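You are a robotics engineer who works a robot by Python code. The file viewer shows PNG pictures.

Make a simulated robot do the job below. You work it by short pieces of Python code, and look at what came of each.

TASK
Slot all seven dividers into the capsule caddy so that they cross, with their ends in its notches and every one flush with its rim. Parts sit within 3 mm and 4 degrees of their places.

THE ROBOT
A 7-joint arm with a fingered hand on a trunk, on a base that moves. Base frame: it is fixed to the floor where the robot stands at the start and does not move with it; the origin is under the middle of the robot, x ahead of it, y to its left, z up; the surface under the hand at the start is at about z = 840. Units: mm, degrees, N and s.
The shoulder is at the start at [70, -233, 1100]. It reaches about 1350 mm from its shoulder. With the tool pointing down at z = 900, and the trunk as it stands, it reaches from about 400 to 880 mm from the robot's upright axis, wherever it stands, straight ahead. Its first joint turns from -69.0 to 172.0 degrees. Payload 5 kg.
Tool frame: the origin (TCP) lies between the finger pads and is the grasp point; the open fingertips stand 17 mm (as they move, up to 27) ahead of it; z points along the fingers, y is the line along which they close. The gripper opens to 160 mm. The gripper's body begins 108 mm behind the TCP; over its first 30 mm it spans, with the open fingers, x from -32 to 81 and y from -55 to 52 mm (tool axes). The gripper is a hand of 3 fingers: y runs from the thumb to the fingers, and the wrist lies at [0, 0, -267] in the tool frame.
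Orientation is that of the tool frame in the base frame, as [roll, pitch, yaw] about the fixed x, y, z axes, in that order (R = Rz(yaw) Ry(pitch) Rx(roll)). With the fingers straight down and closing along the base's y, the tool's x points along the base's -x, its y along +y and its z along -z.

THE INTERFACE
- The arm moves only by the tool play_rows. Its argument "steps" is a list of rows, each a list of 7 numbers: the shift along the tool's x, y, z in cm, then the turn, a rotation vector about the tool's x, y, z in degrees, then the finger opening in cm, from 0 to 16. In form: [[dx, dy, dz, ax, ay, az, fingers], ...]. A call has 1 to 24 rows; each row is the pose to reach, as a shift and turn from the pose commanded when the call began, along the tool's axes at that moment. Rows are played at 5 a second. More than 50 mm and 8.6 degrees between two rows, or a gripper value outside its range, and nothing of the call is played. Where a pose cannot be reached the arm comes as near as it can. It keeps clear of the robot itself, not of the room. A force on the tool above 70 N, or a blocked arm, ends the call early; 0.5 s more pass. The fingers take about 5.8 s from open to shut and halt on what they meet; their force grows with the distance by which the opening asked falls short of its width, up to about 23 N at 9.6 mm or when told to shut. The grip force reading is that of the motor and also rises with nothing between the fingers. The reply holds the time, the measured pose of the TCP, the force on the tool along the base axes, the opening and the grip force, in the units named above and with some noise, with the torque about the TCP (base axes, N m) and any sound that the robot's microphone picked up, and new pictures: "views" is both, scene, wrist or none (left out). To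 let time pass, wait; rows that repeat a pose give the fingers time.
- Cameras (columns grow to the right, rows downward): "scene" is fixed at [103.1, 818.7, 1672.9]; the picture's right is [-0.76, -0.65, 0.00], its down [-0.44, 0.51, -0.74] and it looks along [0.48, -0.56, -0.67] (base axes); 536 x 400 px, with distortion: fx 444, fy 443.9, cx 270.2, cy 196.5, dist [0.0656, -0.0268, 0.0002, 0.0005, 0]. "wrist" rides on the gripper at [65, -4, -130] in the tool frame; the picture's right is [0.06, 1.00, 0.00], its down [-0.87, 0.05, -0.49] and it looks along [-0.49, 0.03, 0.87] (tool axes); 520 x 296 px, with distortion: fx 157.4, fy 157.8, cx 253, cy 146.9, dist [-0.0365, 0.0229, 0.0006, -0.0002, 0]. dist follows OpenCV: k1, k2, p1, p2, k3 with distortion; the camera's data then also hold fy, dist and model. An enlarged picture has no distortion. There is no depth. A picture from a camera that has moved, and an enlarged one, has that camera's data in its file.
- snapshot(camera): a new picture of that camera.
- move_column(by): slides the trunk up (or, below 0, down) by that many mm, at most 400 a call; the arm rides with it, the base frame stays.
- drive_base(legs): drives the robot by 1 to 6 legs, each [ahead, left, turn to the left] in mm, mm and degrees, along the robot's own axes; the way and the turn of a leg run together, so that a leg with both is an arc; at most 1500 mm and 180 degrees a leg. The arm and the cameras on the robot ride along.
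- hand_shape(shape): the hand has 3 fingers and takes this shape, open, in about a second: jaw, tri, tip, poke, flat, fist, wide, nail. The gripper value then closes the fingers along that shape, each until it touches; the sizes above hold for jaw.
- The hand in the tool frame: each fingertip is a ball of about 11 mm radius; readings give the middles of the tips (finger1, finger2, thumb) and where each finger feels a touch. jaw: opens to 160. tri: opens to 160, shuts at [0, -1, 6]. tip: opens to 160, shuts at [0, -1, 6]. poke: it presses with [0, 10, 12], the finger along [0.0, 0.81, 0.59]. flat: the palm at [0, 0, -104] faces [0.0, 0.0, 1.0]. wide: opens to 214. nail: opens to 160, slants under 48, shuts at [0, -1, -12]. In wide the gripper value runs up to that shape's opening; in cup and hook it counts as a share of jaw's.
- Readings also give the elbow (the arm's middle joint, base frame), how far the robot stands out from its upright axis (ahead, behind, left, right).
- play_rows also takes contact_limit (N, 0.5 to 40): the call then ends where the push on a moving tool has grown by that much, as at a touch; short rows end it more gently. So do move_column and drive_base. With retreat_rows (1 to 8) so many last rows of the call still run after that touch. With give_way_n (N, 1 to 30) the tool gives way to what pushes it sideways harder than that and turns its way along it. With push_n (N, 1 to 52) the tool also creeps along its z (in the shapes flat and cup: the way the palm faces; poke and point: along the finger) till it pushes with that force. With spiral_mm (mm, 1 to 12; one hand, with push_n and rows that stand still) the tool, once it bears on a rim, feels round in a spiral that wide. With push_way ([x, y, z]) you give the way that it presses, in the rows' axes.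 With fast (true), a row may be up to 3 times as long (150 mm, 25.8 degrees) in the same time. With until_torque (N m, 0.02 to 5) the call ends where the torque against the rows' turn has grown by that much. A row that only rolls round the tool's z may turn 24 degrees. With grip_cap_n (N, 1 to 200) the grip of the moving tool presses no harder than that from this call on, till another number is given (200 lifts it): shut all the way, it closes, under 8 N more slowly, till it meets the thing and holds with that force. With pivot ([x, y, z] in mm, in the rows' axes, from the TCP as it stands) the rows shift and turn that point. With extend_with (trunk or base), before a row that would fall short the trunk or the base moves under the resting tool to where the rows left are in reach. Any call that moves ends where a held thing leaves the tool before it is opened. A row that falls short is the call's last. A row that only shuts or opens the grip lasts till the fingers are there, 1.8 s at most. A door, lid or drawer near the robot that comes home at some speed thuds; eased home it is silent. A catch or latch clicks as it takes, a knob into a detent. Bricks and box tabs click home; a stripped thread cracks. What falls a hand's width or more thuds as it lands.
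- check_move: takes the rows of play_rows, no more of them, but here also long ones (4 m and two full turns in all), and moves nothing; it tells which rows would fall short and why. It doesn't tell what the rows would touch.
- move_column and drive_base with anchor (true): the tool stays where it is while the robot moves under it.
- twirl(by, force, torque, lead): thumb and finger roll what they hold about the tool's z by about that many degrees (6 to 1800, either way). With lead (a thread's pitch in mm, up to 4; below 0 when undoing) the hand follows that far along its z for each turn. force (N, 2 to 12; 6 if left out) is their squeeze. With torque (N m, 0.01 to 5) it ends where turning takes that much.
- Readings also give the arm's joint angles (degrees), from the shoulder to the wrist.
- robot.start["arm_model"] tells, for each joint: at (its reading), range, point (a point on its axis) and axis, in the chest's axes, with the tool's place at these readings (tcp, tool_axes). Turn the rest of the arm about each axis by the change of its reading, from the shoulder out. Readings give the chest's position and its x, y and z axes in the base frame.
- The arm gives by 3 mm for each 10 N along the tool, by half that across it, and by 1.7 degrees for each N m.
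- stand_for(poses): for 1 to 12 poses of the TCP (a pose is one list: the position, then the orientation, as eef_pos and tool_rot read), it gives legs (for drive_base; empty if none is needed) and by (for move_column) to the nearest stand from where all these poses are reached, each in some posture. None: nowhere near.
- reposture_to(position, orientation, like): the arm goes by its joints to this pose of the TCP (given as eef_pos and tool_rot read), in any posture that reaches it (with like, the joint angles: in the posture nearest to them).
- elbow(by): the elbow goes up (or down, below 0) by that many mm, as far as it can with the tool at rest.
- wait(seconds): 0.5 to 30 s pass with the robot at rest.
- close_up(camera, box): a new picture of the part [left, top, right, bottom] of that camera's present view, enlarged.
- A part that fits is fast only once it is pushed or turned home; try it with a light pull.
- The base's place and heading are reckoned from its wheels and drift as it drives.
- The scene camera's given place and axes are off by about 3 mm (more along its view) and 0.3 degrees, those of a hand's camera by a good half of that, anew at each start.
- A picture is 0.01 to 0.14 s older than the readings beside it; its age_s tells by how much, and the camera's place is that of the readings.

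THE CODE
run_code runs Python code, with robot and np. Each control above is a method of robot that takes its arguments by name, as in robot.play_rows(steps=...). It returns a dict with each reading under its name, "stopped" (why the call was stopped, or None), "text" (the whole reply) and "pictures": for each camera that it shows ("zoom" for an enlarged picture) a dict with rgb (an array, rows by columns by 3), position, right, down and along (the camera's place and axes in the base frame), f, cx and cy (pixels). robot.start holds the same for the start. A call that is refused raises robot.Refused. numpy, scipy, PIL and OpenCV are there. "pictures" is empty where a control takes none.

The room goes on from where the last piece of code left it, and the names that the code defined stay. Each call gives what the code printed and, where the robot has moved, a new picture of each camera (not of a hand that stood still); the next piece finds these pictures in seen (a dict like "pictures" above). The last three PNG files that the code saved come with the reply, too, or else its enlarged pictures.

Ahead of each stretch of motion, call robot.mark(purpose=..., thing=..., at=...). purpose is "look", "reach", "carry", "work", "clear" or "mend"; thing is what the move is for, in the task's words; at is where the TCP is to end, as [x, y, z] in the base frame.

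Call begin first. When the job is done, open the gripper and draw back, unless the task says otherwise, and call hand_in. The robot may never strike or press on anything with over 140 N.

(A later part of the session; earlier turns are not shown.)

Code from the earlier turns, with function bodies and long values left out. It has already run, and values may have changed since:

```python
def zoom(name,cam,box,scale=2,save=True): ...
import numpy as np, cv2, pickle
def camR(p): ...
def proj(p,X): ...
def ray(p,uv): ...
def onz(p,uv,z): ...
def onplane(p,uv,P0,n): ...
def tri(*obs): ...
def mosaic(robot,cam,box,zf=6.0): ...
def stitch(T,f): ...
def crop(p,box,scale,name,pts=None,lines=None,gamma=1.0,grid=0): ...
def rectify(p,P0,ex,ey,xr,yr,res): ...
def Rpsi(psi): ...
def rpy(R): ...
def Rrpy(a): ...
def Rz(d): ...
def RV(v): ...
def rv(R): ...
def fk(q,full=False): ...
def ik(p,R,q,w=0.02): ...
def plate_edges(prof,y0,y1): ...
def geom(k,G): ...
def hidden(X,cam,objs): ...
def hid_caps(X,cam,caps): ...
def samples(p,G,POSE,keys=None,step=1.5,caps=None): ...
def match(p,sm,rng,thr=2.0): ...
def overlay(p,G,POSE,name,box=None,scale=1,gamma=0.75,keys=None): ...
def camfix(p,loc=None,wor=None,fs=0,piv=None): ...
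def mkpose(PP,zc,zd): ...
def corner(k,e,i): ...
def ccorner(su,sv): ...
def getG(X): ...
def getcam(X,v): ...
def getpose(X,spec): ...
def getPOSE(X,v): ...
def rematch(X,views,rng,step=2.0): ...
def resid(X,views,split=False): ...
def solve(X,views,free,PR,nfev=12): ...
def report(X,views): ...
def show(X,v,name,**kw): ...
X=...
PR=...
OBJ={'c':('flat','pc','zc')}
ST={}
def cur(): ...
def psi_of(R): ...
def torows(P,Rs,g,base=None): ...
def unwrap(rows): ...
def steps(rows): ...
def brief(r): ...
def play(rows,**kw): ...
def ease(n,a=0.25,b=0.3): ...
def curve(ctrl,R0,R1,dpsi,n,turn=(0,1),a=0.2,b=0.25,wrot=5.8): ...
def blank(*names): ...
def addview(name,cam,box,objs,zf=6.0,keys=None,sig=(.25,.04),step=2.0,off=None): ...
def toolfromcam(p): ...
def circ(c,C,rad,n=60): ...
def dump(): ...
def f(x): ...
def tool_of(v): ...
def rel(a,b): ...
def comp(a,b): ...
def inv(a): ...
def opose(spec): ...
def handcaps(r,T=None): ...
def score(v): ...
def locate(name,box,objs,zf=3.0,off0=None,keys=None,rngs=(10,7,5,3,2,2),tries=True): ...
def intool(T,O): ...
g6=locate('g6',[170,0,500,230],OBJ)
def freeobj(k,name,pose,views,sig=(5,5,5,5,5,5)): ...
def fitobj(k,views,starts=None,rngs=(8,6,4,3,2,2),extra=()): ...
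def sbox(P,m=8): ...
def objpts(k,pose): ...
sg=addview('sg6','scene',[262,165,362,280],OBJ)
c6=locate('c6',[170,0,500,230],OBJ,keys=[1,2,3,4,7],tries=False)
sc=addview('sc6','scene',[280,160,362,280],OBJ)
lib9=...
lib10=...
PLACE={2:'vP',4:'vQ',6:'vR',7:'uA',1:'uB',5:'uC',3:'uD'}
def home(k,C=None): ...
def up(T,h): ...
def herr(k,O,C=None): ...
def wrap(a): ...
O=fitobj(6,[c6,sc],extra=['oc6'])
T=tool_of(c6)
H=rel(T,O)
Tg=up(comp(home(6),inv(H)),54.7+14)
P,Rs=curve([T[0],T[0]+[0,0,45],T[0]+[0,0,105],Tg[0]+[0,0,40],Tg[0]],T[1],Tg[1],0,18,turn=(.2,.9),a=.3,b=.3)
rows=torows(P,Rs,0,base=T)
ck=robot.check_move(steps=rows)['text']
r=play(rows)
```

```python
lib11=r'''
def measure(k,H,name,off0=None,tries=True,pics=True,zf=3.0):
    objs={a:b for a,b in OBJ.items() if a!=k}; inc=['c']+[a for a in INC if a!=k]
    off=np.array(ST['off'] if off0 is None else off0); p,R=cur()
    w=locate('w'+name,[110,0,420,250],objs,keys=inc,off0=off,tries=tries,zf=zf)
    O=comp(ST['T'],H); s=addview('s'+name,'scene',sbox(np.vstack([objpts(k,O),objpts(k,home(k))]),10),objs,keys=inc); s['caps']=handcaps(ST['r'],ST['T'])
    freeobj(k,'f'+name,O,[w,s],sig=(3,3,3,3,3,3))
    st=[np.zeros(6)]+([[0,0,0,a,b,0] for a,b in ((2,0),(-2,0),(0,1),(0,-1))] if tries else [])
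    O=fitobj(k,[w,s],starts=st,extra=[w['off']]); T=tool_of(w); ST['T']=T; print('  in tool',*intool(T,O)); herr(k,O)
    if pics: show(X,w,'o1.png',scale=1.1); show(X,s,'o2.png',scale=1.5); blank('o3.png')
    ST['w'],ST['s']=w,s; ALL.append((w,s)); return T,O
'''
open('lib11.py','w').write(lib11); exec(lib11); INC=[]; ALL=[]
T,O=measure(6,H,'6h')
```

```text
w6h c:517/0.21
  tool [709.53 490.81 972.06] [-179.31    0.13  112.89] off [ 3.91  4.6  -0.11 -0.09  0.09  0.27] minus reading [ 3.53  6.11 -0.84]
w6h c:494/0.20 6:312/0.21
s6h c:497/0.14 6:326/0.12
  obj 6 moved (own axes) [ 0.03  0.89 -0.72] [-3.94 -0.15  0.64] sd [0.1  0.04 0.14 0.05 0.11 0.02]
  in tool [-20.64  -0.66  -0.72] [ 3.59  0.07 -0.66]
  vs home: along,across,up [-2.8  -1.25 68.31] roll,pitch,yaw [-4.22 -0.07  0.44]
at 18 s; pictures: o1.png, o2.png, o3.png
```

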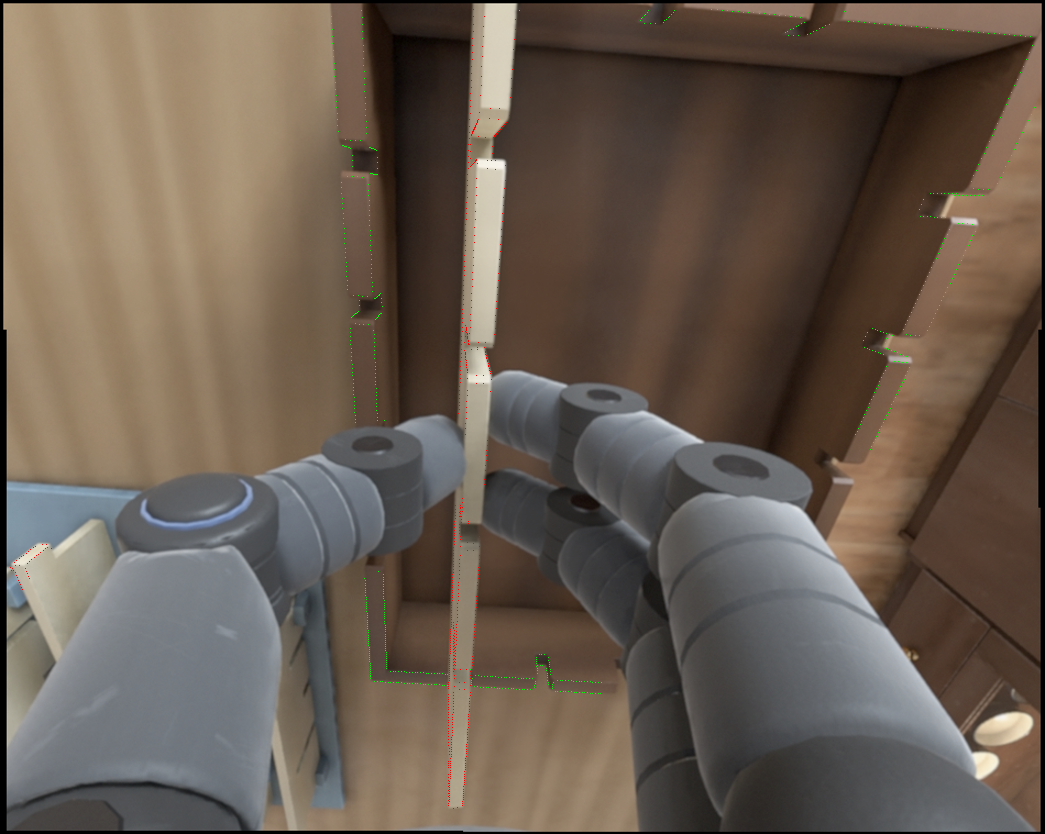

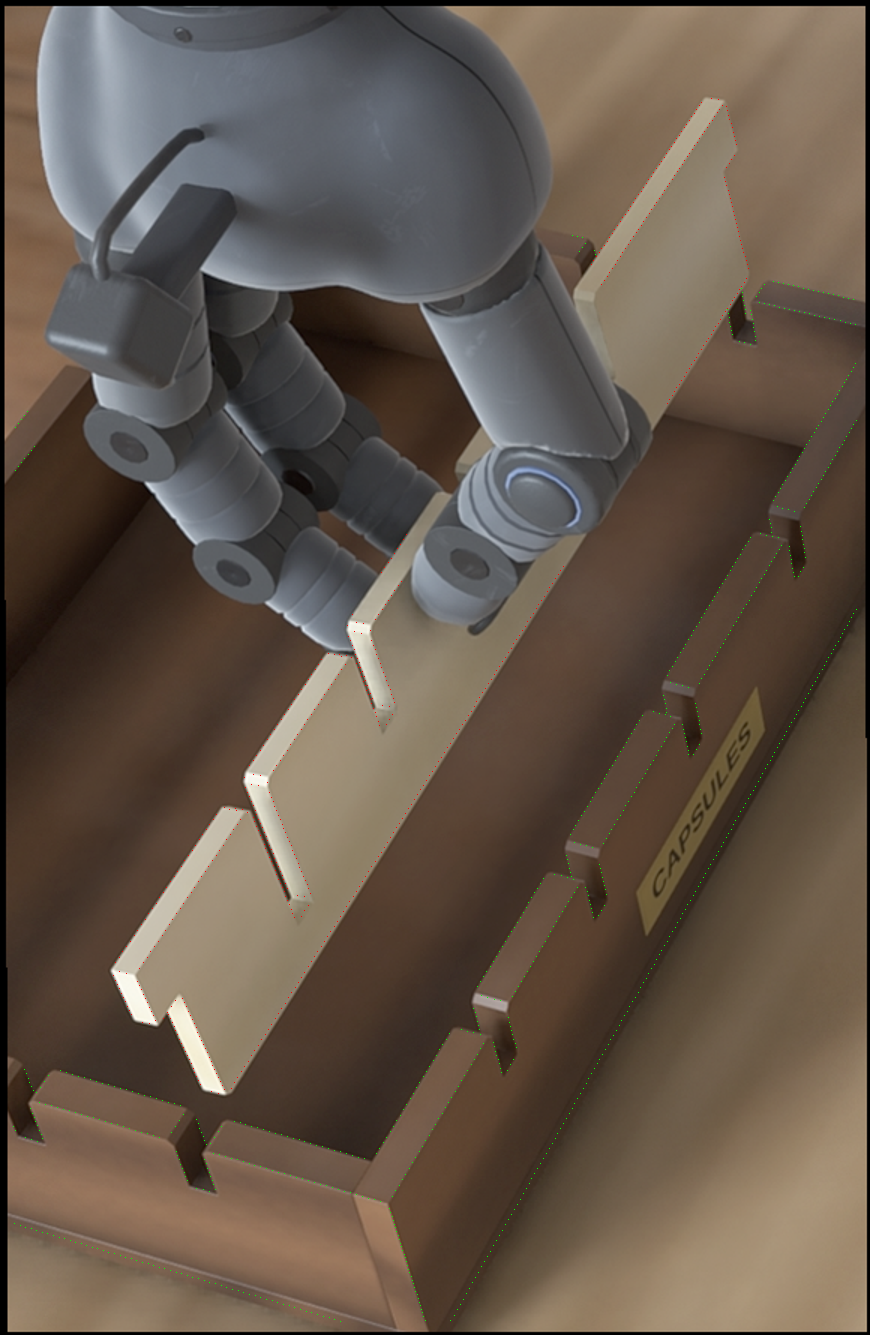

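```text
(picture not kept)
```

```python
lib12=r'''
def lower(k,T,O,h,n,done=0.5,bias=(0,0,0),g=0,thing='divider',**kw):
    """bring the held divider to h over its home; the sideways correction is over after the share done of the way down"""
    H=rel(T,O); Hm=home(k); t,R=rel(Hm,O); e=rv(R); P=[];Rs=[]; b=np.array(bias,float)
    for s in ease(n,.3,.3):
        c=min(1,s/done); c=1-(1-c)**2
        tt=np.array([t[0]*(1-c)+b[0]*c,t[1]*(1-c)+b[1]*c,t[2]+(h-t[2])*s]); Tn=comp(comp(Hm,(tt,RV(e*(1-c)))),inv(H)); P.append(Tn[0]);Rs.append(Tn[1])
    rows=torows(P,Rs,g,base=T)
    robot.mark(purpose='carry',thing=thing,at=list(map(float,P[-1]-T[0]+cur()[0])))
    return play(rows,**kw),H
'''
open('lib12.py','w').write(lib12); exec(lib12)
r,H=lower(6,T,O,44,6,done=0.45,thing='first long divider',contact_limit=3)
T,O=measure(6,H,'6i',tries=False)
```

```text
t 19.5 pos [708.2, 482.3, 950.3] rot [176.0, -0.1, 112.0] F [0.8, 1.3, 0.2] M [0.0, 0.0, 0.02] w 0.5 gf 14.2 stop None
   tips [[15.2, 9.8, 7.4], [-15.1, 9.3, 6.6], [-0.2, -12.7, 4.2]] q [125.8, 9.7, -119.4, 90.7, -64.5, 31.4, 147.9] {'touch': [[14.9, 1.5, 6.1], [-14.7, 2.1, 6.0], [0.2, -3.6, 5.0]], "joints allow a turn about the tool's z of": [30.0, -330.0]}
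w6i c:449/0.18
  tool [712.45 487.82 948.81] [176.3   -0.06 112.33] off [ 2.85  5.12 -0.27 -0.14  0.14  0.28] minus reading [ 4.25  5.52 -1.49]
w6i c:450/0.18 6:316/0.23
s6i c:472/0.15 6:317/0.15
  obj 6 moved (own axes) [-0.1  -0.08 -0.05] [-0.03 -0.1  -0.03] sd [0.09 0.05 0.14 0.07 0.12 0.02]
  in tool [-20.58  -0.67  -0.75] [ 3.67 -0.   -0.62]
  vs home: along,across,up [ 1.    0.04 44.97] roll,pitch,yaw [ 0.08  0.01 -0.15]
at 20 s; pictures: scene, wrist, o1.png, o2.png, o3.png
```

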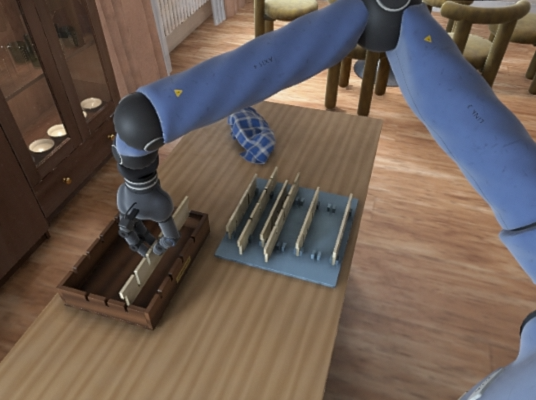

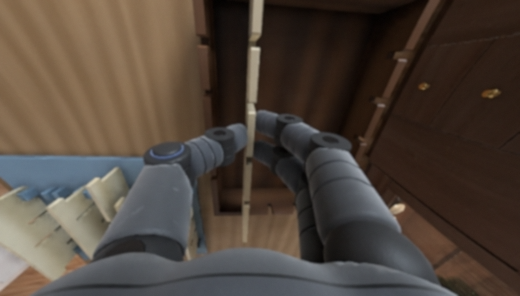

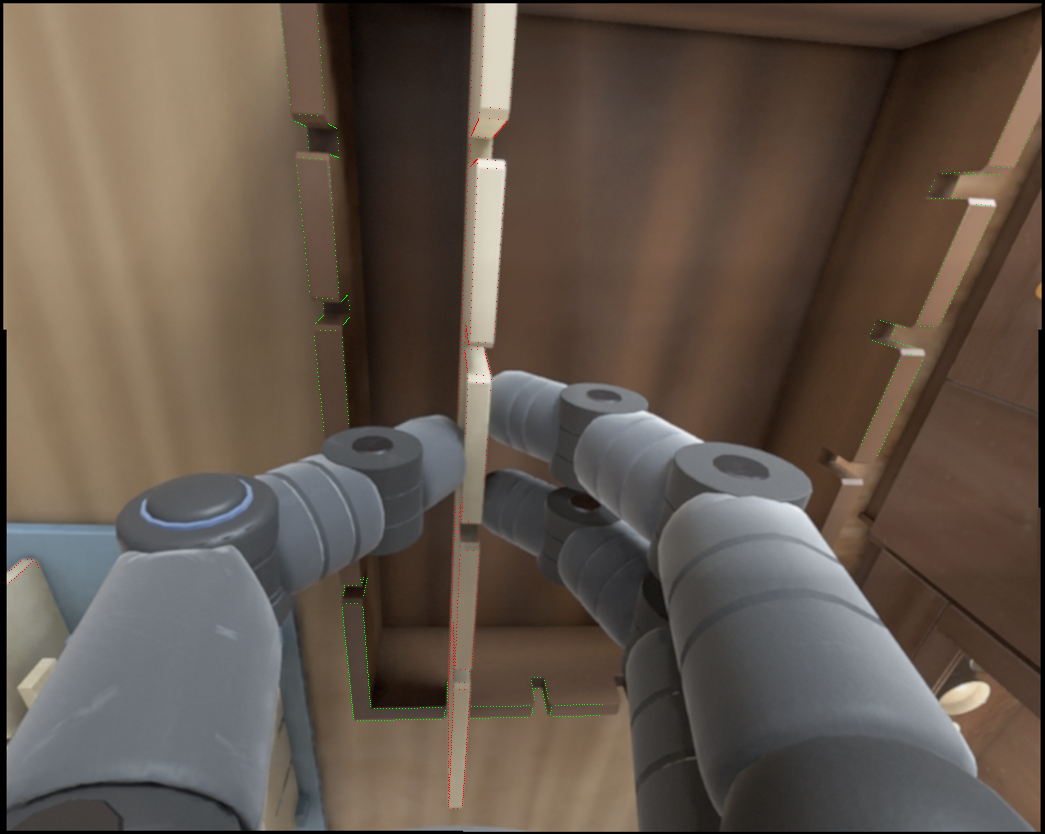

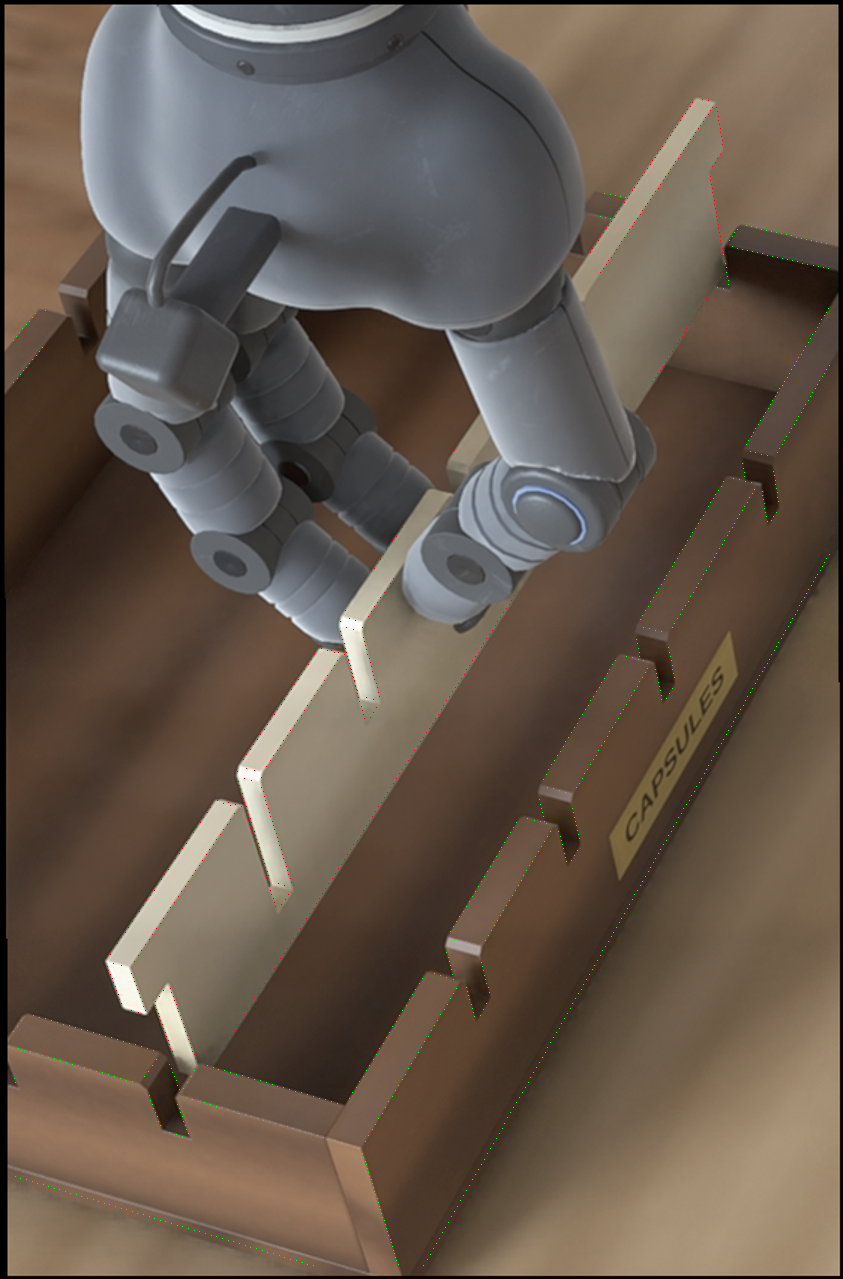

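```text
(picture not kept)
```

```python
r,H=lower(6,T,O,39,2,done=0.5,thing='first long divider',contact_limit=3)
T,O=measure(6,H,'6j',tries=False,pics=False)
t,e=herr(6,O)
if abs(t[0])<0.55:
    r,H=lower(6,T,O,20,4,done=0.3,thing='first long divider',contact_limit=3)
    T,O=measure(6,H,'6k',tries=False,pics=False)
show(X,ST['s'],'o1.png',scale=1.5); blank('o2.png','o3.png')
```

```text
t 20.3 pos [708.7, 483.3, 943.2] rot [176.0, -0.1, 112.0] F [-0.5, 0.1, -1.5] M [-0.01, -0.01, 0.01] w 0.0 gf 14.4 stop None
   tips [[15.2, 9.8, 7.4], [-15.1, 9.3, 6.6], [0.1, -13.2, 4.7]] q [125.3, 9.6, -119.3, 90.9, -64.4, 30.8, 148.2] {'touch': [[15.7, 2.3, 5.7], [-14.3, 1.9, 5.4], [0.1, -4.4, 5.0]], "joints allow a turn about the tool's z of": [30.0, -330.0]}
w6j c:453/0.21
  tool [711.9  488.99 942.88] [176.22  -0.04 112.35] off [ 3.68  5.99 -0.35 -0.06  0.18  0.37] minus reading [ 3.2   5.69 -0.32]
w6j c:451/0.22 6:307/0.17
s6j c:480/0.17 6:316/0.15
  obj 6 moved (own axes) [-0.01 -0.1  -0.08] [0.64 0.01 0.09] sd [0.09 0.05 0.13 0.07 0.12 0.02]
  in tool [-20.61  -0.72  -0.75] [ 3.07  0.05 -0.7 ]
  vs home: along,across,up [-0.26 -0.04 39.05] roll,pitch,yaw [ 0.76  0.03 -0.04]
  vs home: along,across,up [-0.26 -0.04 39.05] roll,pitch,yaw [ 0.76  0.03 -0.04]
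t 21.6 pos [711.0, 483.8, 925.5] rot [176.9, 0.0, 112.4] F [0.4, 0.9, -0.9] M [-0.03, -0.01, 0.01] w 0.0 gf 14.1 stop None
   tips [[15.2, 9.8, 7.4], [-15.1, 9.3, 6.6], [0.1, -13.2, 4.7]] q [123.9, 9.2, -119.6, 90.4, -64.3, 30.3, 147.7] {'touch': [[15.6, 2.3, 6.2], [-14.8, 1.4, 6.3], [0.3, -3.9, 4.6]], "joints allow a turn about the tool's z of": [30.0, -330.0]}
w6k c:413/0.21
  tool [713.51 489.36 923.94] [177.04   0.03 112.61] off [ 3.05  4.82 -1.01 -0.06  0.18  0.32] minus reading [ 2.51  5.56 -1.56]
w6k c:413/0.21 6:337/0.21
s6k c:466/0.15 6:299/0.15
  obj 6 moved (own axes) [-0.06 -0.09 -0.19] [ 0.11 -0.1  -0.05] sd [0.08 0.05 0.13 0.07 0.13 0.02]
  in tool [-20.58  -0.77  -0.64] [ 3.01 -0.02 -0.64]
  vs home: along,across,up [ 0.01  1.65 20.03] roll,pitch,yaw [ 0.   -0.1   0.15]
at 22 s; pictures: scene, wrist, o1.png, o2.png, o3.png
```

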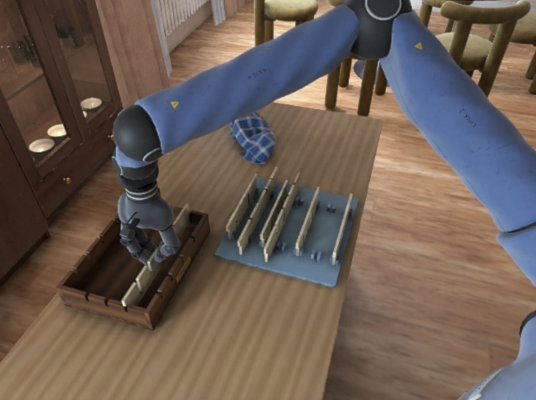

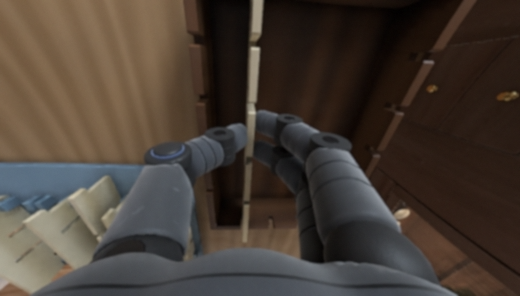

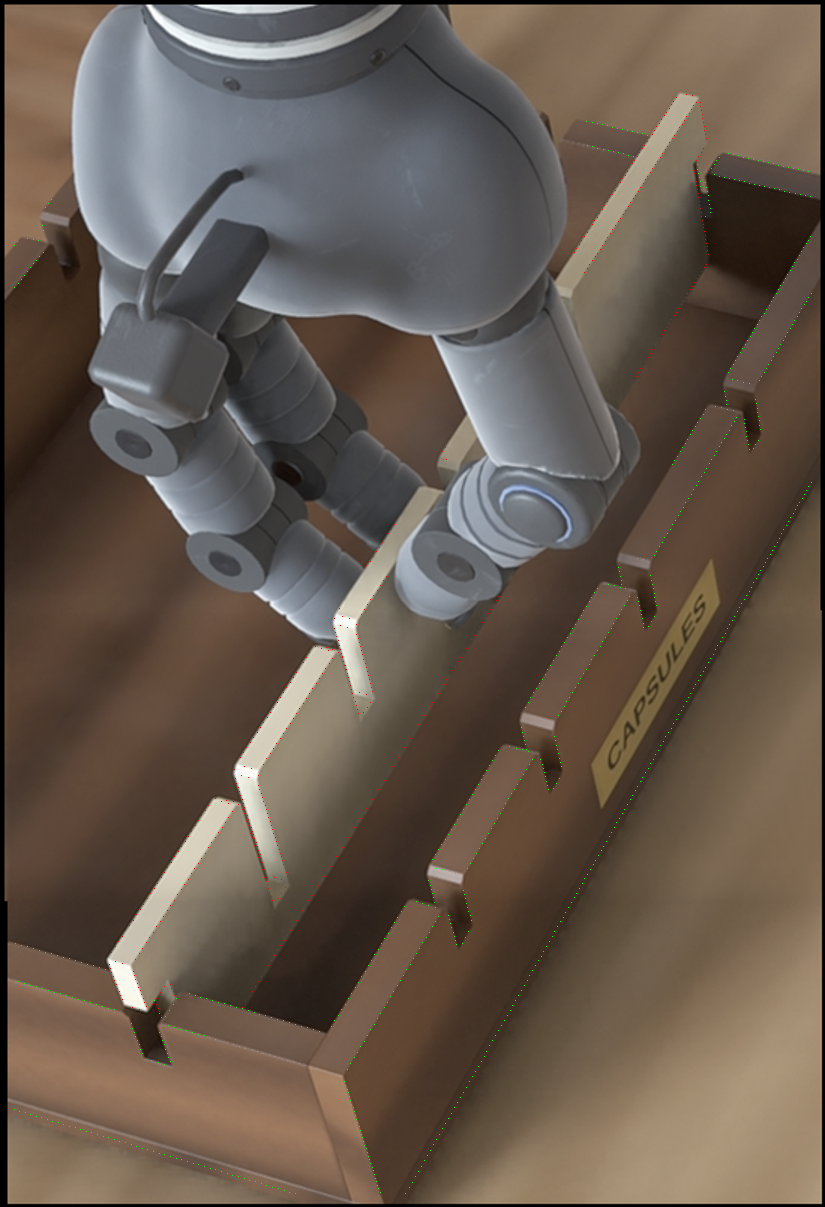

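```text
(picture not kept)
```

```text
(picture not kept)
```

```python
r,H=lower(6,T,O,0.3,6,done=0.1,thing='first long divider',contact_limit=3)
T,O=measure(6,H,'6l',tries=False,pics=False)
show(X,ST['s'],'o1.png',scale=1.5); blank('o2.png','o3.png')
```

```text
t 23.3 pos [708.2, 483.1, 910.2] rot [176.8, 0.0, 112.3] F [1.3, 0.9, -0.5] M [0.02, 0.01, 0.02] w 0.0 gf 13.7 stop stopped in row 6: the force on the tool changed by as much as was asked; the commanded pose now lies on the row's line, as far along as the tool got
   tips [[15.2, 9.8, 7.4], [-14.7, 11.4, 7.1], [-0.2, -11.9, 4.8]] q [123.2, 9.4, -120.0, 91.4, -63.4, 29.2, 148.5] {'touch': [[15.5, 2.5, 6.3], [-15.3, 2.8, 5.8], [0.4, -2.7, 5.2]], "joints allow a turn about the tool's z of": [30.0, -330.0], 'stopped in row 6': "the force on the tool changed by as much as was asked; the commanded pose now lies on the row's line, as far along as the tool got"}
w6l c:367/0.22
  tool [711.25 487.92 908.8 ] [176.93   0.05 112.62] off [ 3.48  6.27 -0.3  -0.09  0.07  0.35] minus reading [ 3.05  4.82 -1.4 ]
w6l c:358/0.22 6:332/0.23
s6l c:451/0.16 6:272/0.12
  obj 6 moved (own axes) [-0.03  0.21  0.25] [ 0.17 -0.01 -0.13] sd [0.07 0.05 0.12 0.07 0.13 0.02]
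  in tool [-20.57  -0.53  -0.94] [ 2.87  0.   -0.5 ]
  vs home: along,across,up [ 0.45 -0.74  5.22] roll,pitch,yaw [ 0.24 -0.09  0.03]
at 23 s; pictures: scene, wrist, o1.png, o2.png, o3.png
```

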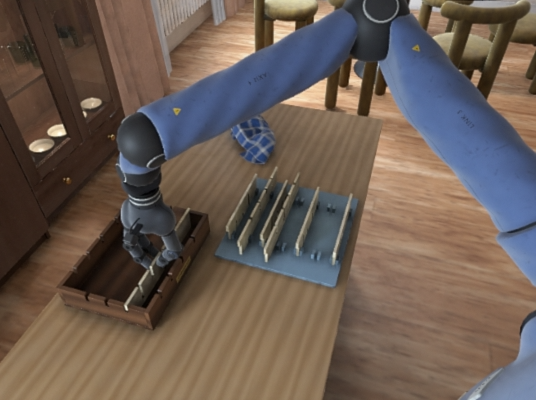

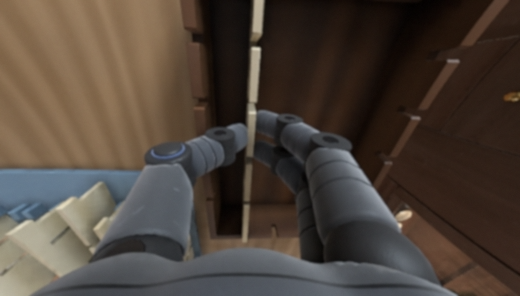

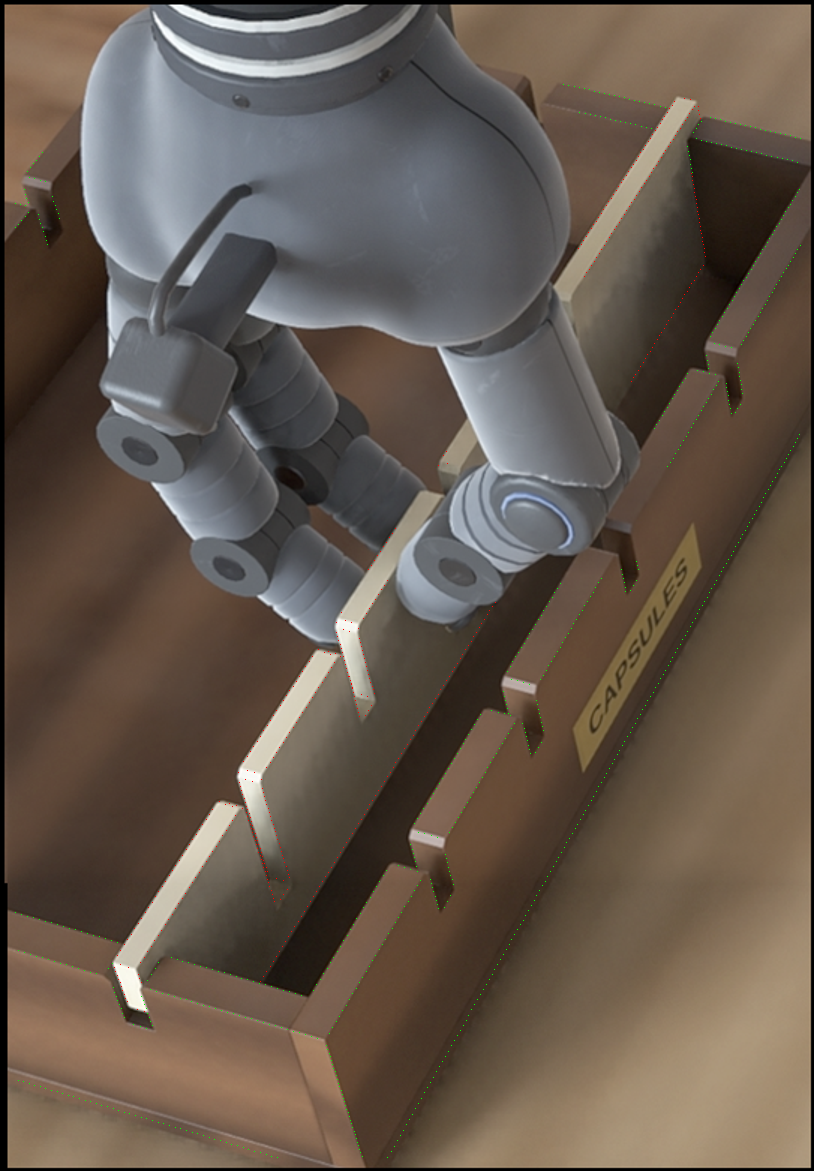

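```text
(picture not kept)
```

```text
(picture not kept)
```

```python
r,H=lower(6,T,O,0.0,2,done=0.4,thing='first long divider',contact_limit=6)
T,O=measure(6,H,'6m',tries=False,pics=False)
show(X,ST['s'],'o1.png',scale=1.5); blank('o2.png','o3.png')
```

```text
t 24.6 pos [708.4, 483.2, 905.1] rot [176.8, 0.0, 112.3] F [2.1, 1.4, -0.6] M [0.06, -0.05, 0.0] w 0.0 gf 13.5 stop None
   tips [[15.2, 9.8, 7.4], [-14.7, 11.4, 7.1], [-0.2, -11.9, 4.8]] q [122.8, 9.4, -120.0, 91.4, -63.3, 28.8, 148.6] {'touch': [[14.8, 2.6, 5.4], [-14.1, 2.9, 6.0], [0.4, -2.1, 5.1]], "joints allow a turn about the tool's z of": [30.0, -330.0]}
w6m c:348/0.20
  tool [710.94 488.89 903.78] [176.97   0.03 112.62] off [ 4.15  4.8  -1.31 -0.15  0.06  0.39] minus reading [ 2.54  5.69 -1.32]
w6m c:340/0.20 6:324/0.34
s6m c:435/0.15 6:270/0.11
  obj 6 moved (own axes) [-0.05 -0.07 -0.29] [-0.02  0.02 -0.03] sd [0.07 0.05 0.12 0.08 0.13 0.02]
  in tool [-20.53  -0.59  -0.72] [ 2.92  0.05 -0.48]
  vs home: along,across,up [-0.58 -0.69 -0.03] roll,pitch,yaw [ 0.14 -0.02 -0.  ]
at 25 s; pictures: scene, wrist, o1.png, o2.png, o3.png
```

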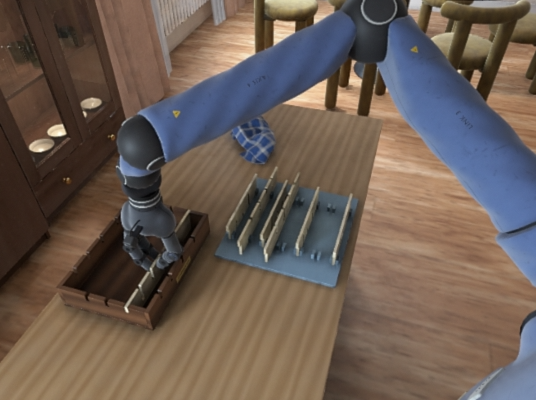

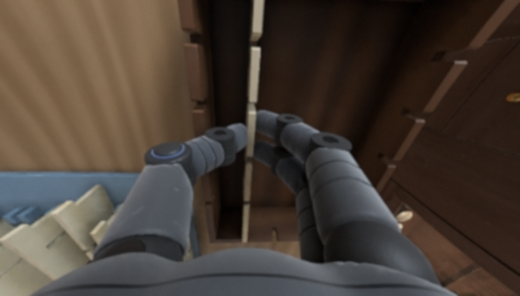

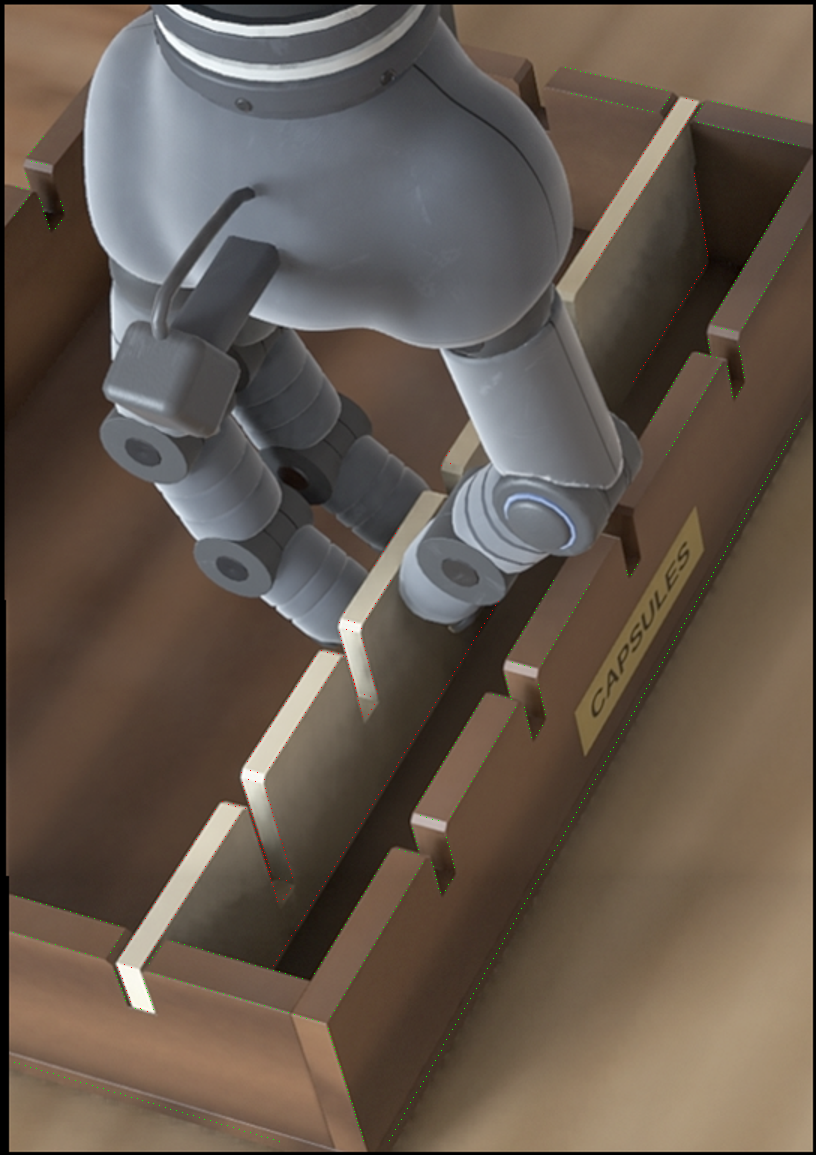

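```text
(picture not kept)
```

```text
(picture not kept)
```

```python
r,H=lower(6,T,O,0.0,1,done=0.4,bias=(-0.15,0.25,0),thing='first long divider')
T,O=measure(6,H,'6n',tries=False,pics=False); blank('o1.png','o2.png','o3.png')
```

```text
t 25.0 pos [708.6, 483.3, 905.1] rot [177.3, -0.1, 112.2] F [0.4, 0.0, 0.6] M [0.02, -0.01, 0.03] w 0.0 gf 13.8 stop None
   tips [[15.2, 9.8, 7.4], [-14.7, 11.4, 7.1], [0.1, -13.2, 4.9]] q [122.8, 9.2, -120.1, 91.0, -63.5, 29.4, 148.4] {'touch': [[14.3, 2.4, 5.6], [-15.3, 1.9, 6.8], [1.3, -3.8, 4.7]], "joints allow a turn about the tool's z of": [30.0, -330.0]}
w6n c:356/0.20
  tool [711.07 488.89 903.76] [177.35   0.   112.61] off [ 2.33  4.37 -1.18 -0.07  0.02  0.39] minus reading [ 2.47  5.59 -1.34]
w6n c:356/0.23 6:324/0.31
s6n c:437/0.15 6:270/0.11
  obj 6 moved (own axes) [ 0.04 -0.15 -0.04] [ 0.42 -0.03  0.02] sd [0.07 0.05 0.12 0.08 0.13 0.02]
  in tool [-20.57  -0.71  -0.78] [ 2.55  0.05 -0.5 ]
  vs home: along,across,up [-0.49 -0.71 -0.03] roll,pitch,yaw [0.14 0.   0.01]
at 25 s; pictures: scene, wrist, o1.png, o2.png, o3.png
```

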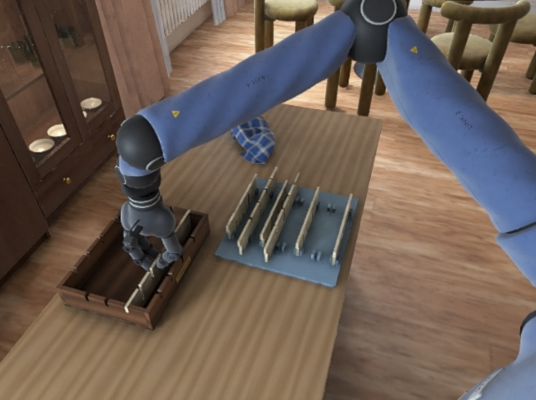

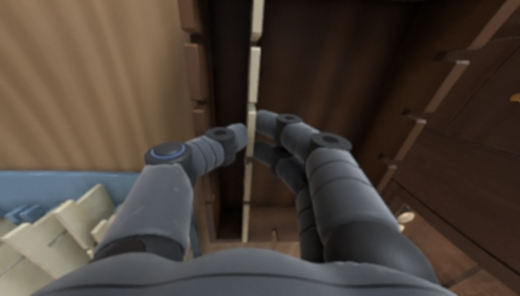

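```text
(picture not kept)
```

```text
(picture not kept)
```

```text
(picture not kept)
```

```python
lib13=r'''
def grasp_pose(O,u,psi,y=-0.4,z=0.0,rot=(3.0,0,-0.5)):
    t,R=O; c=t+R@[u,0,0]; a=np.degrees(np.arctan2(R[1,0],R[0,0]))
    if abs(wrap(a-psi))>90: a+=180
    Rt=Rpsi(a)@RV(rot).T; return c-Rt@[0,y,z],Rt
def travel(T,Tg,lift,drop,n,g,purpose,thing,dpsi=None,turn=(.15,.9),fast=False,dry=False,a=.25,b=.3):
    if dpsi is None: dpsi=wrap(psi_of(Tg[1])-22)-wrap(psi_of(T[1])-22)
    P,Rs=curve([T[0]]+[T[0]+[0,0,h] for h in lift]+[Tg[0]+[0,0,drop],Tg[0]],T[1],Tg[1],dpsi,n,turn=turn,a=a,b=b,wrot=3.5 if fast else 5.8)
    rows=unwrap(torows(P,Rs,g,base=T)); print('dpsi',round(dpsi,1),'steps',np.array(steps(rows))); ck=robot.check_move(steps=rows)['text']; print(ck.split('\n')[0])
    if dry: print(np.c_[P,[psi_of(R) for R in Rs]]); return
    assert ck.startswith('every'),ck
    robot.mark(purpose=purpose,thing=thing,at=list(map(float,Tg[0]-T[0]+cur()[0])))
    return play(rows,**({'fast':True} if fast else {}))
'''
open('lib13.py','w').write(lib13); exec(lib13)
d=T[1].T@home(6)[1]@[0.4,0.6,0]/10
robot.mark(purpose='clear',thing='first long divider',at=list(map(float,cur()[0])))
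r=play([[*map(float,d),0,0,0,0],[*map(float,d),0,0,0,1.35]])
T=(T[0]+T[1]@d*10,T[1])
Gp=grasp_pose(opose(OBJ[2]),-22,-68)
r=travel(T,up(Gp,32),(22,60),30,14,13.5,'reach','second long divider')
```

```text
t 26.4 pos [709.6, 482.3, 904.2] rot [177.3, 0.0, 112.3] F [-0.5, -0.1, 0.1] M [-0.01, 0.02, 0.02] w 12.0 gf 0.2 stop None
   tips [[15.0, 17.0, 6.6], [-14.5, 17.6, 6.4], [-0.2, -18.3, 5.6]] q [122.7, 9.1, -120.2, 90.7, -63.6, 29.4, 148.1] {"joints allow a turn about the tool's z of": [30.0, -330.0]}
dpsi -0.7 steps [33.24  0.12]
every row is in reach
t 29.7 pos [672.0, 167.4, 935.2] rot [177.0, -0.2, 111.8] F [0.7, 0.0, -0.5] M [-0.01, -0.01, -0.02] w 12.7 gf 0.1 stop None
   tips [[14.4, 17.5, 6.1], [-14.5, 17.6, 6.4], [-0.2, -18.3, 5.6]] q [131.8, 36.2, -129.0, 104.7, -67.7, 26.5, 131.0] {"joints allow a turn about the tool's z of": [40.0, -300.0]}
at 30 s; pictures: scene, wrist
```

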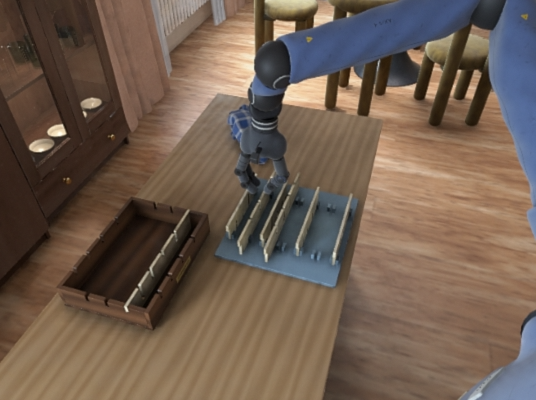

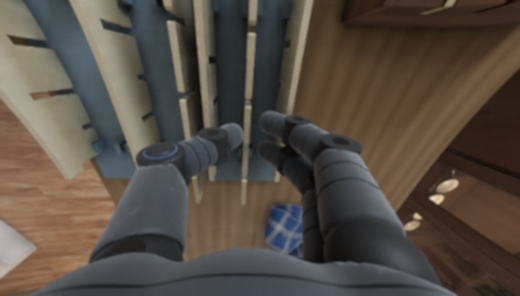

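```python
lib14=r'''
def seat(k):
    OBJ[k]=freeobj(k,'in%d'%k,home(k),[],sig=(2,2,.1,2,2,1))
    if k not in INC: INC.append(k)
def checkcaddy(name,pic=True,caps=False):
    s=addview(name,'scene',[52,192,215,332],OBJ,keys=['c']+INC); s['caps']=handcaps(ST['r'],ST['T']) if caps else None; old=X['pc'].copy()
    for rng in (5,3,2,2): rematch(X,[s],rng); solve(X,[s],['pc']+['in%d'%k for k in INC],PR,5)
    report(X,[s]); print('  caddy moved',X['pc']-old)
    for k in INC: print(k,end=''); herr(k,opose(OBJ[k]))
    if pic: show(X,s,'o2.png',scale=1.3)
    return s
'''
open('lib14.py','w').write(lib14); exec(lib14)
seat(6); s=checkcaddy('k1')
h2=locate('h2',[30,0,400,215],OBJ,keys=[1,2,3,4,5,7],off0=[5.5,2.5,-1,-.1,.1,.3])
print('grasp target in tool',rel(ST['T'],Gp)[0],rv(rel(ST['T'],Gp)[1]))
show(X,h2,'o1.png',scale=1); blank('o3.png')
```

```text
k1 c:1164/0.15 6:395/0.10
  caddy moved [-0.    0.01  0.01]
6  vs home: along,across,up [0.6  0.56 0.  ] roll,pitch,yaw [-0.63  0.    0.02]
h2 1:131/0.10 2:271/0.22 3:182/0.44 4:187/0.23 5:206/0.60 7:176/0.59
  tool [678.67 172.84 933.77] [177.05  -0.29 112.14] off [ 7.99  4.05 -0.13  0.02  0.08  0.41] minus reading [ 6.67  5.44 -1.43]
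grasp target in tool [ 0.3  -4.48 31.25] [-0.05 -0.29  0.23]
at 30 s; pictures: o2.png, o1.png, o3.png
```

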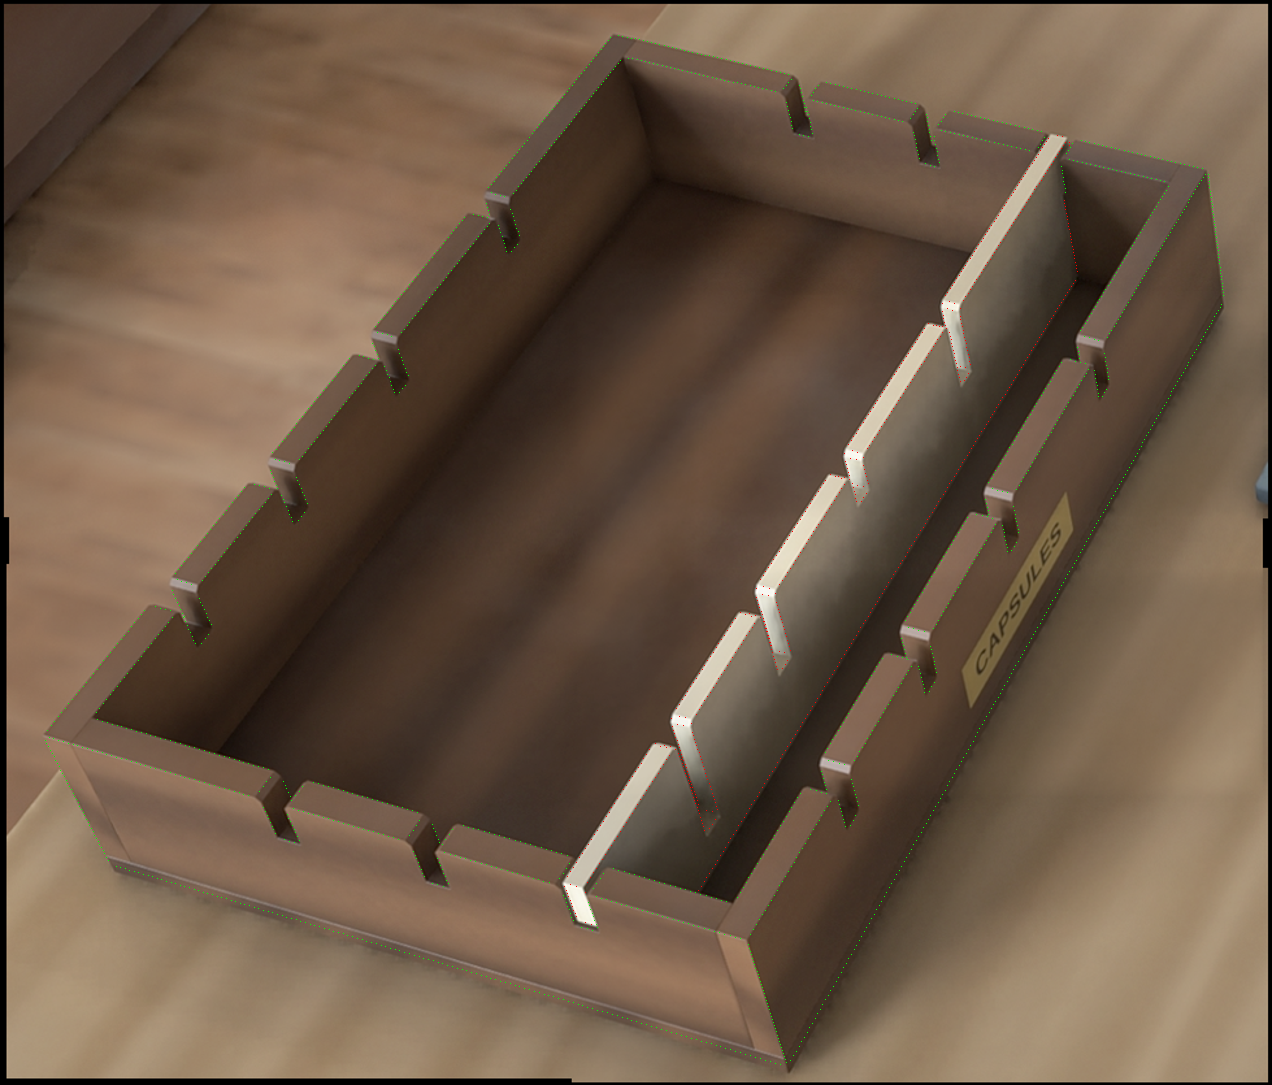

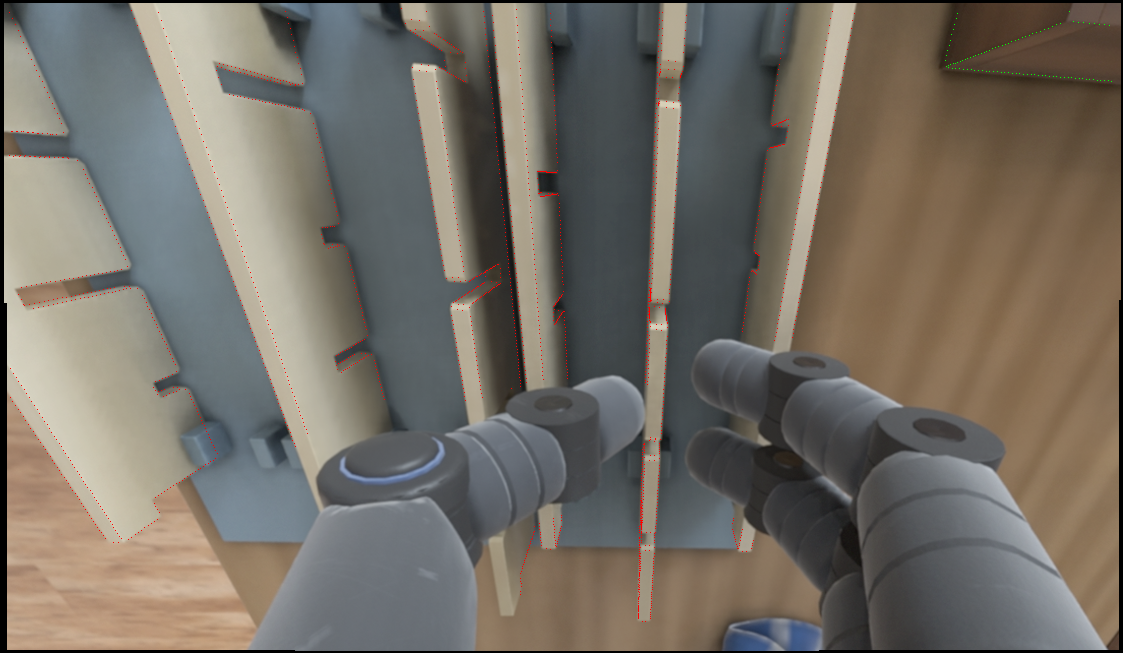

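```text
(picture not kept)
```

```python
lib15=r'''
def descend(T,Gp,g,thing,n=5,**kw):
    h=T[0][2]-Gp[0][2]
    P,Rs=curve([T[0],Gp[0]+[0,0,h*.8],Gp[0]+[0,0,h*.5],Gp[0]],T[1],Gp[1],0,n,turn=(0,.5),a=.3,b=.4)
    robot.mark(purpose='reach',thing=thing,at=list(map(float,Gp[0]-T[0]+cur()[0])))
    return play(torows(P,Rs,g,base=T),**kw)
def shut(k,name,box,keys,cap=14,d=(0,0,0)):
    r=play([[*map(float,np.array(d)/10),0,0,0,0]],grip_cap_n=cap)
    w=locate('c'+name,box,OBJ,keys=keys,tries=False); O=opose(OBJ[k])
    s=addview('sc'+name,'scene',sbox(objpts(k,O)),OBJ,keys=keys); s['caps']=handcaps(ST['r'],ST['T'])
    freeobj(k,'fc'+name,O,[w,s],sig=(1,3,1,3,1,2)); O=fitobj(k,[w,s],extra=[w['off']]); T=tool_of(w); ST['T']=T; print('  in tool',*intool(T,O)); ST['w'],ST['s']=w,s
    return T,O
'''
open('lib15.py','w').write(lib15); exec(lib15)
r=descend(ST['T'],Gp,13.5,'second long divider',contact_limit=5)
g2=locate('g2',[60,0,400,230],OBJ,keys=[2,3,4,5],tries=False); t,e=intool(ST['T'],opose(OBJ[2])); print(t,e)
if abs(t[1]+0.8)<1.6 and abs(t[2])<1.5 and abs(t[0]-22)<3:
    T,O=shut(2,'2',[60,0,400,230],[1,3,4,5]); H=rel(T,O); show(X,ST['w'],'o1.png')
else: show(X,g2,'o1.png')
blank('o2.png','o3.png')
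```

```text
t 31.5 pos [668.6, 166.9, 902.2] rot [177.0, 0.4, 111.2] F [0.8, 0.6, -0.2] M [0.02, 0.0, -0.03] w 12.7 gf 0.0 stop None
   tips [[14.4, 17.5, 6.1], [-14.5, 17.6, 6.4], [-0.2, -18.3, 5.6]] q [129.5, 36.8, -128.9, 106.0, -66.8, 23.5, 132.4] {"joints allow a turn about the tool's z of": [40.0, -310.0]}
g2 2:264/0.19 3:201/0.34 4:154/0.31 5:184/0.48
  tool [675.76 171.72 901.83] [177.01   0.18 111.65] off [ 6.31  4.8  -0.14  0.01 -0.02  0.33] minus reading [ 7.16  4.82 -0.37]
[22.39 -0.41 -0.58] [ 2.99  0.2  -0.74]
t 32.7 pos [668.6, 166.9, 902.2] rot [176.9, 0.1, 111.3] F [0.9, 0.9, 0.3] M [-0.02, -0.01, 0.0] w 2.0 gf 13.8 stop None
   tips [[14.7, 10.3, 6.4], [-15.1, 11.4, 6.0], [-0.2, -12.0, 5.0]] q [129.5, 36.8, -128.9, 106.0, -66.8, 23.4, 132.4] {'mean force': [0.03, 0.1, 0.13], 'touch': [[15.5, 2.2, 5.7], [-14.9, 2.9, 6.5], [0.3, -2.8, 4.2]], "joints allow a turn about the tool's z of": [40.0, -310.0]}
c2 1:116/0.19 3:194/0.32 4:147/0.40 5:190/0.52
  tool [675.64 171.61 901.79] [176.95   0.18 111.66] off [ 6.21  4.64 -0.18  0.02 -0.04  0.31] minus reading [ 7.04  4.71 -0.41]
c2 1:116/0.18 3:194/0.33 4:147/0.41 5:190/0.50 2:241/0.24
sc2 1:165/0.10 3:261/0.14 4:408/0.16 5:310/0.27 2:272/0.14
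  obj 2 moved (own axes) [-0.17  0.29 -0.  ] [-0.47 -0.02 -0.13] sd [0.06 0.09 0.13 0.09 0.13 0.02]
  in tool [22.3  -0.53 -0.64] [ 2.57  0.19 -0.61]
at 33 s; pictures: scene, wrist, o1.png, o2.png, o3.png
```

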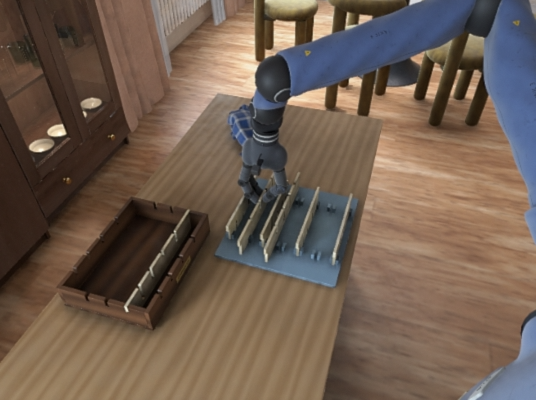

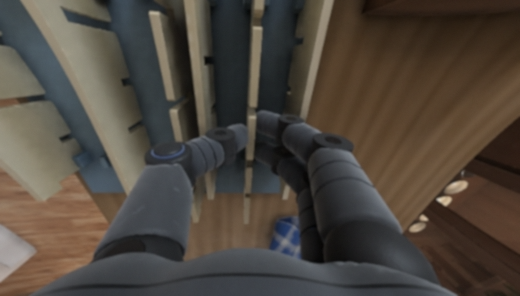

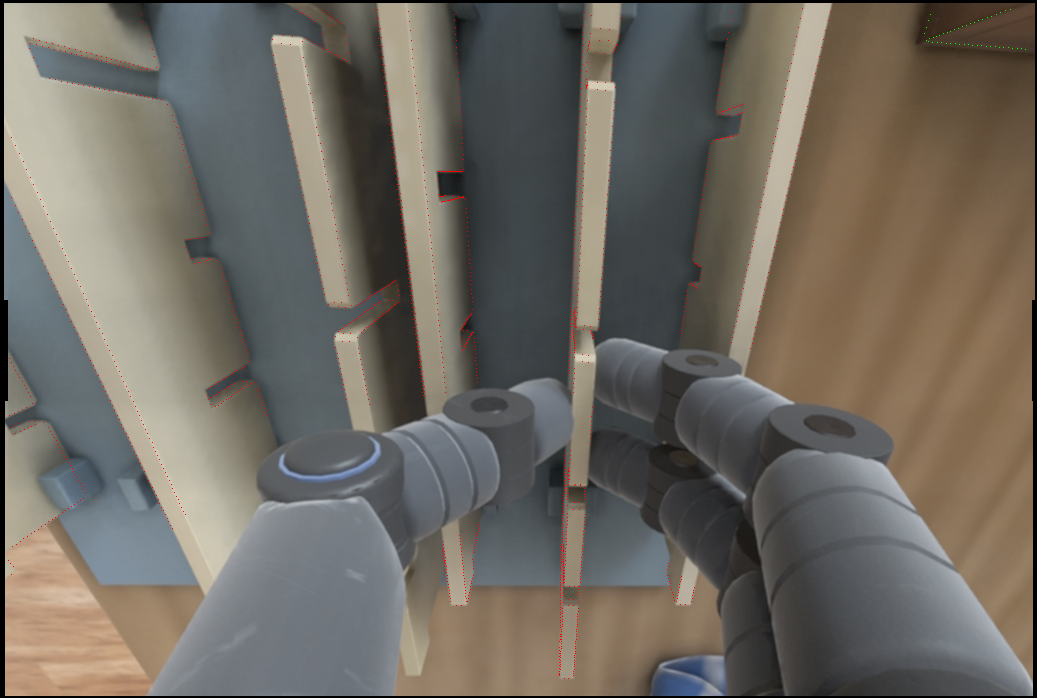

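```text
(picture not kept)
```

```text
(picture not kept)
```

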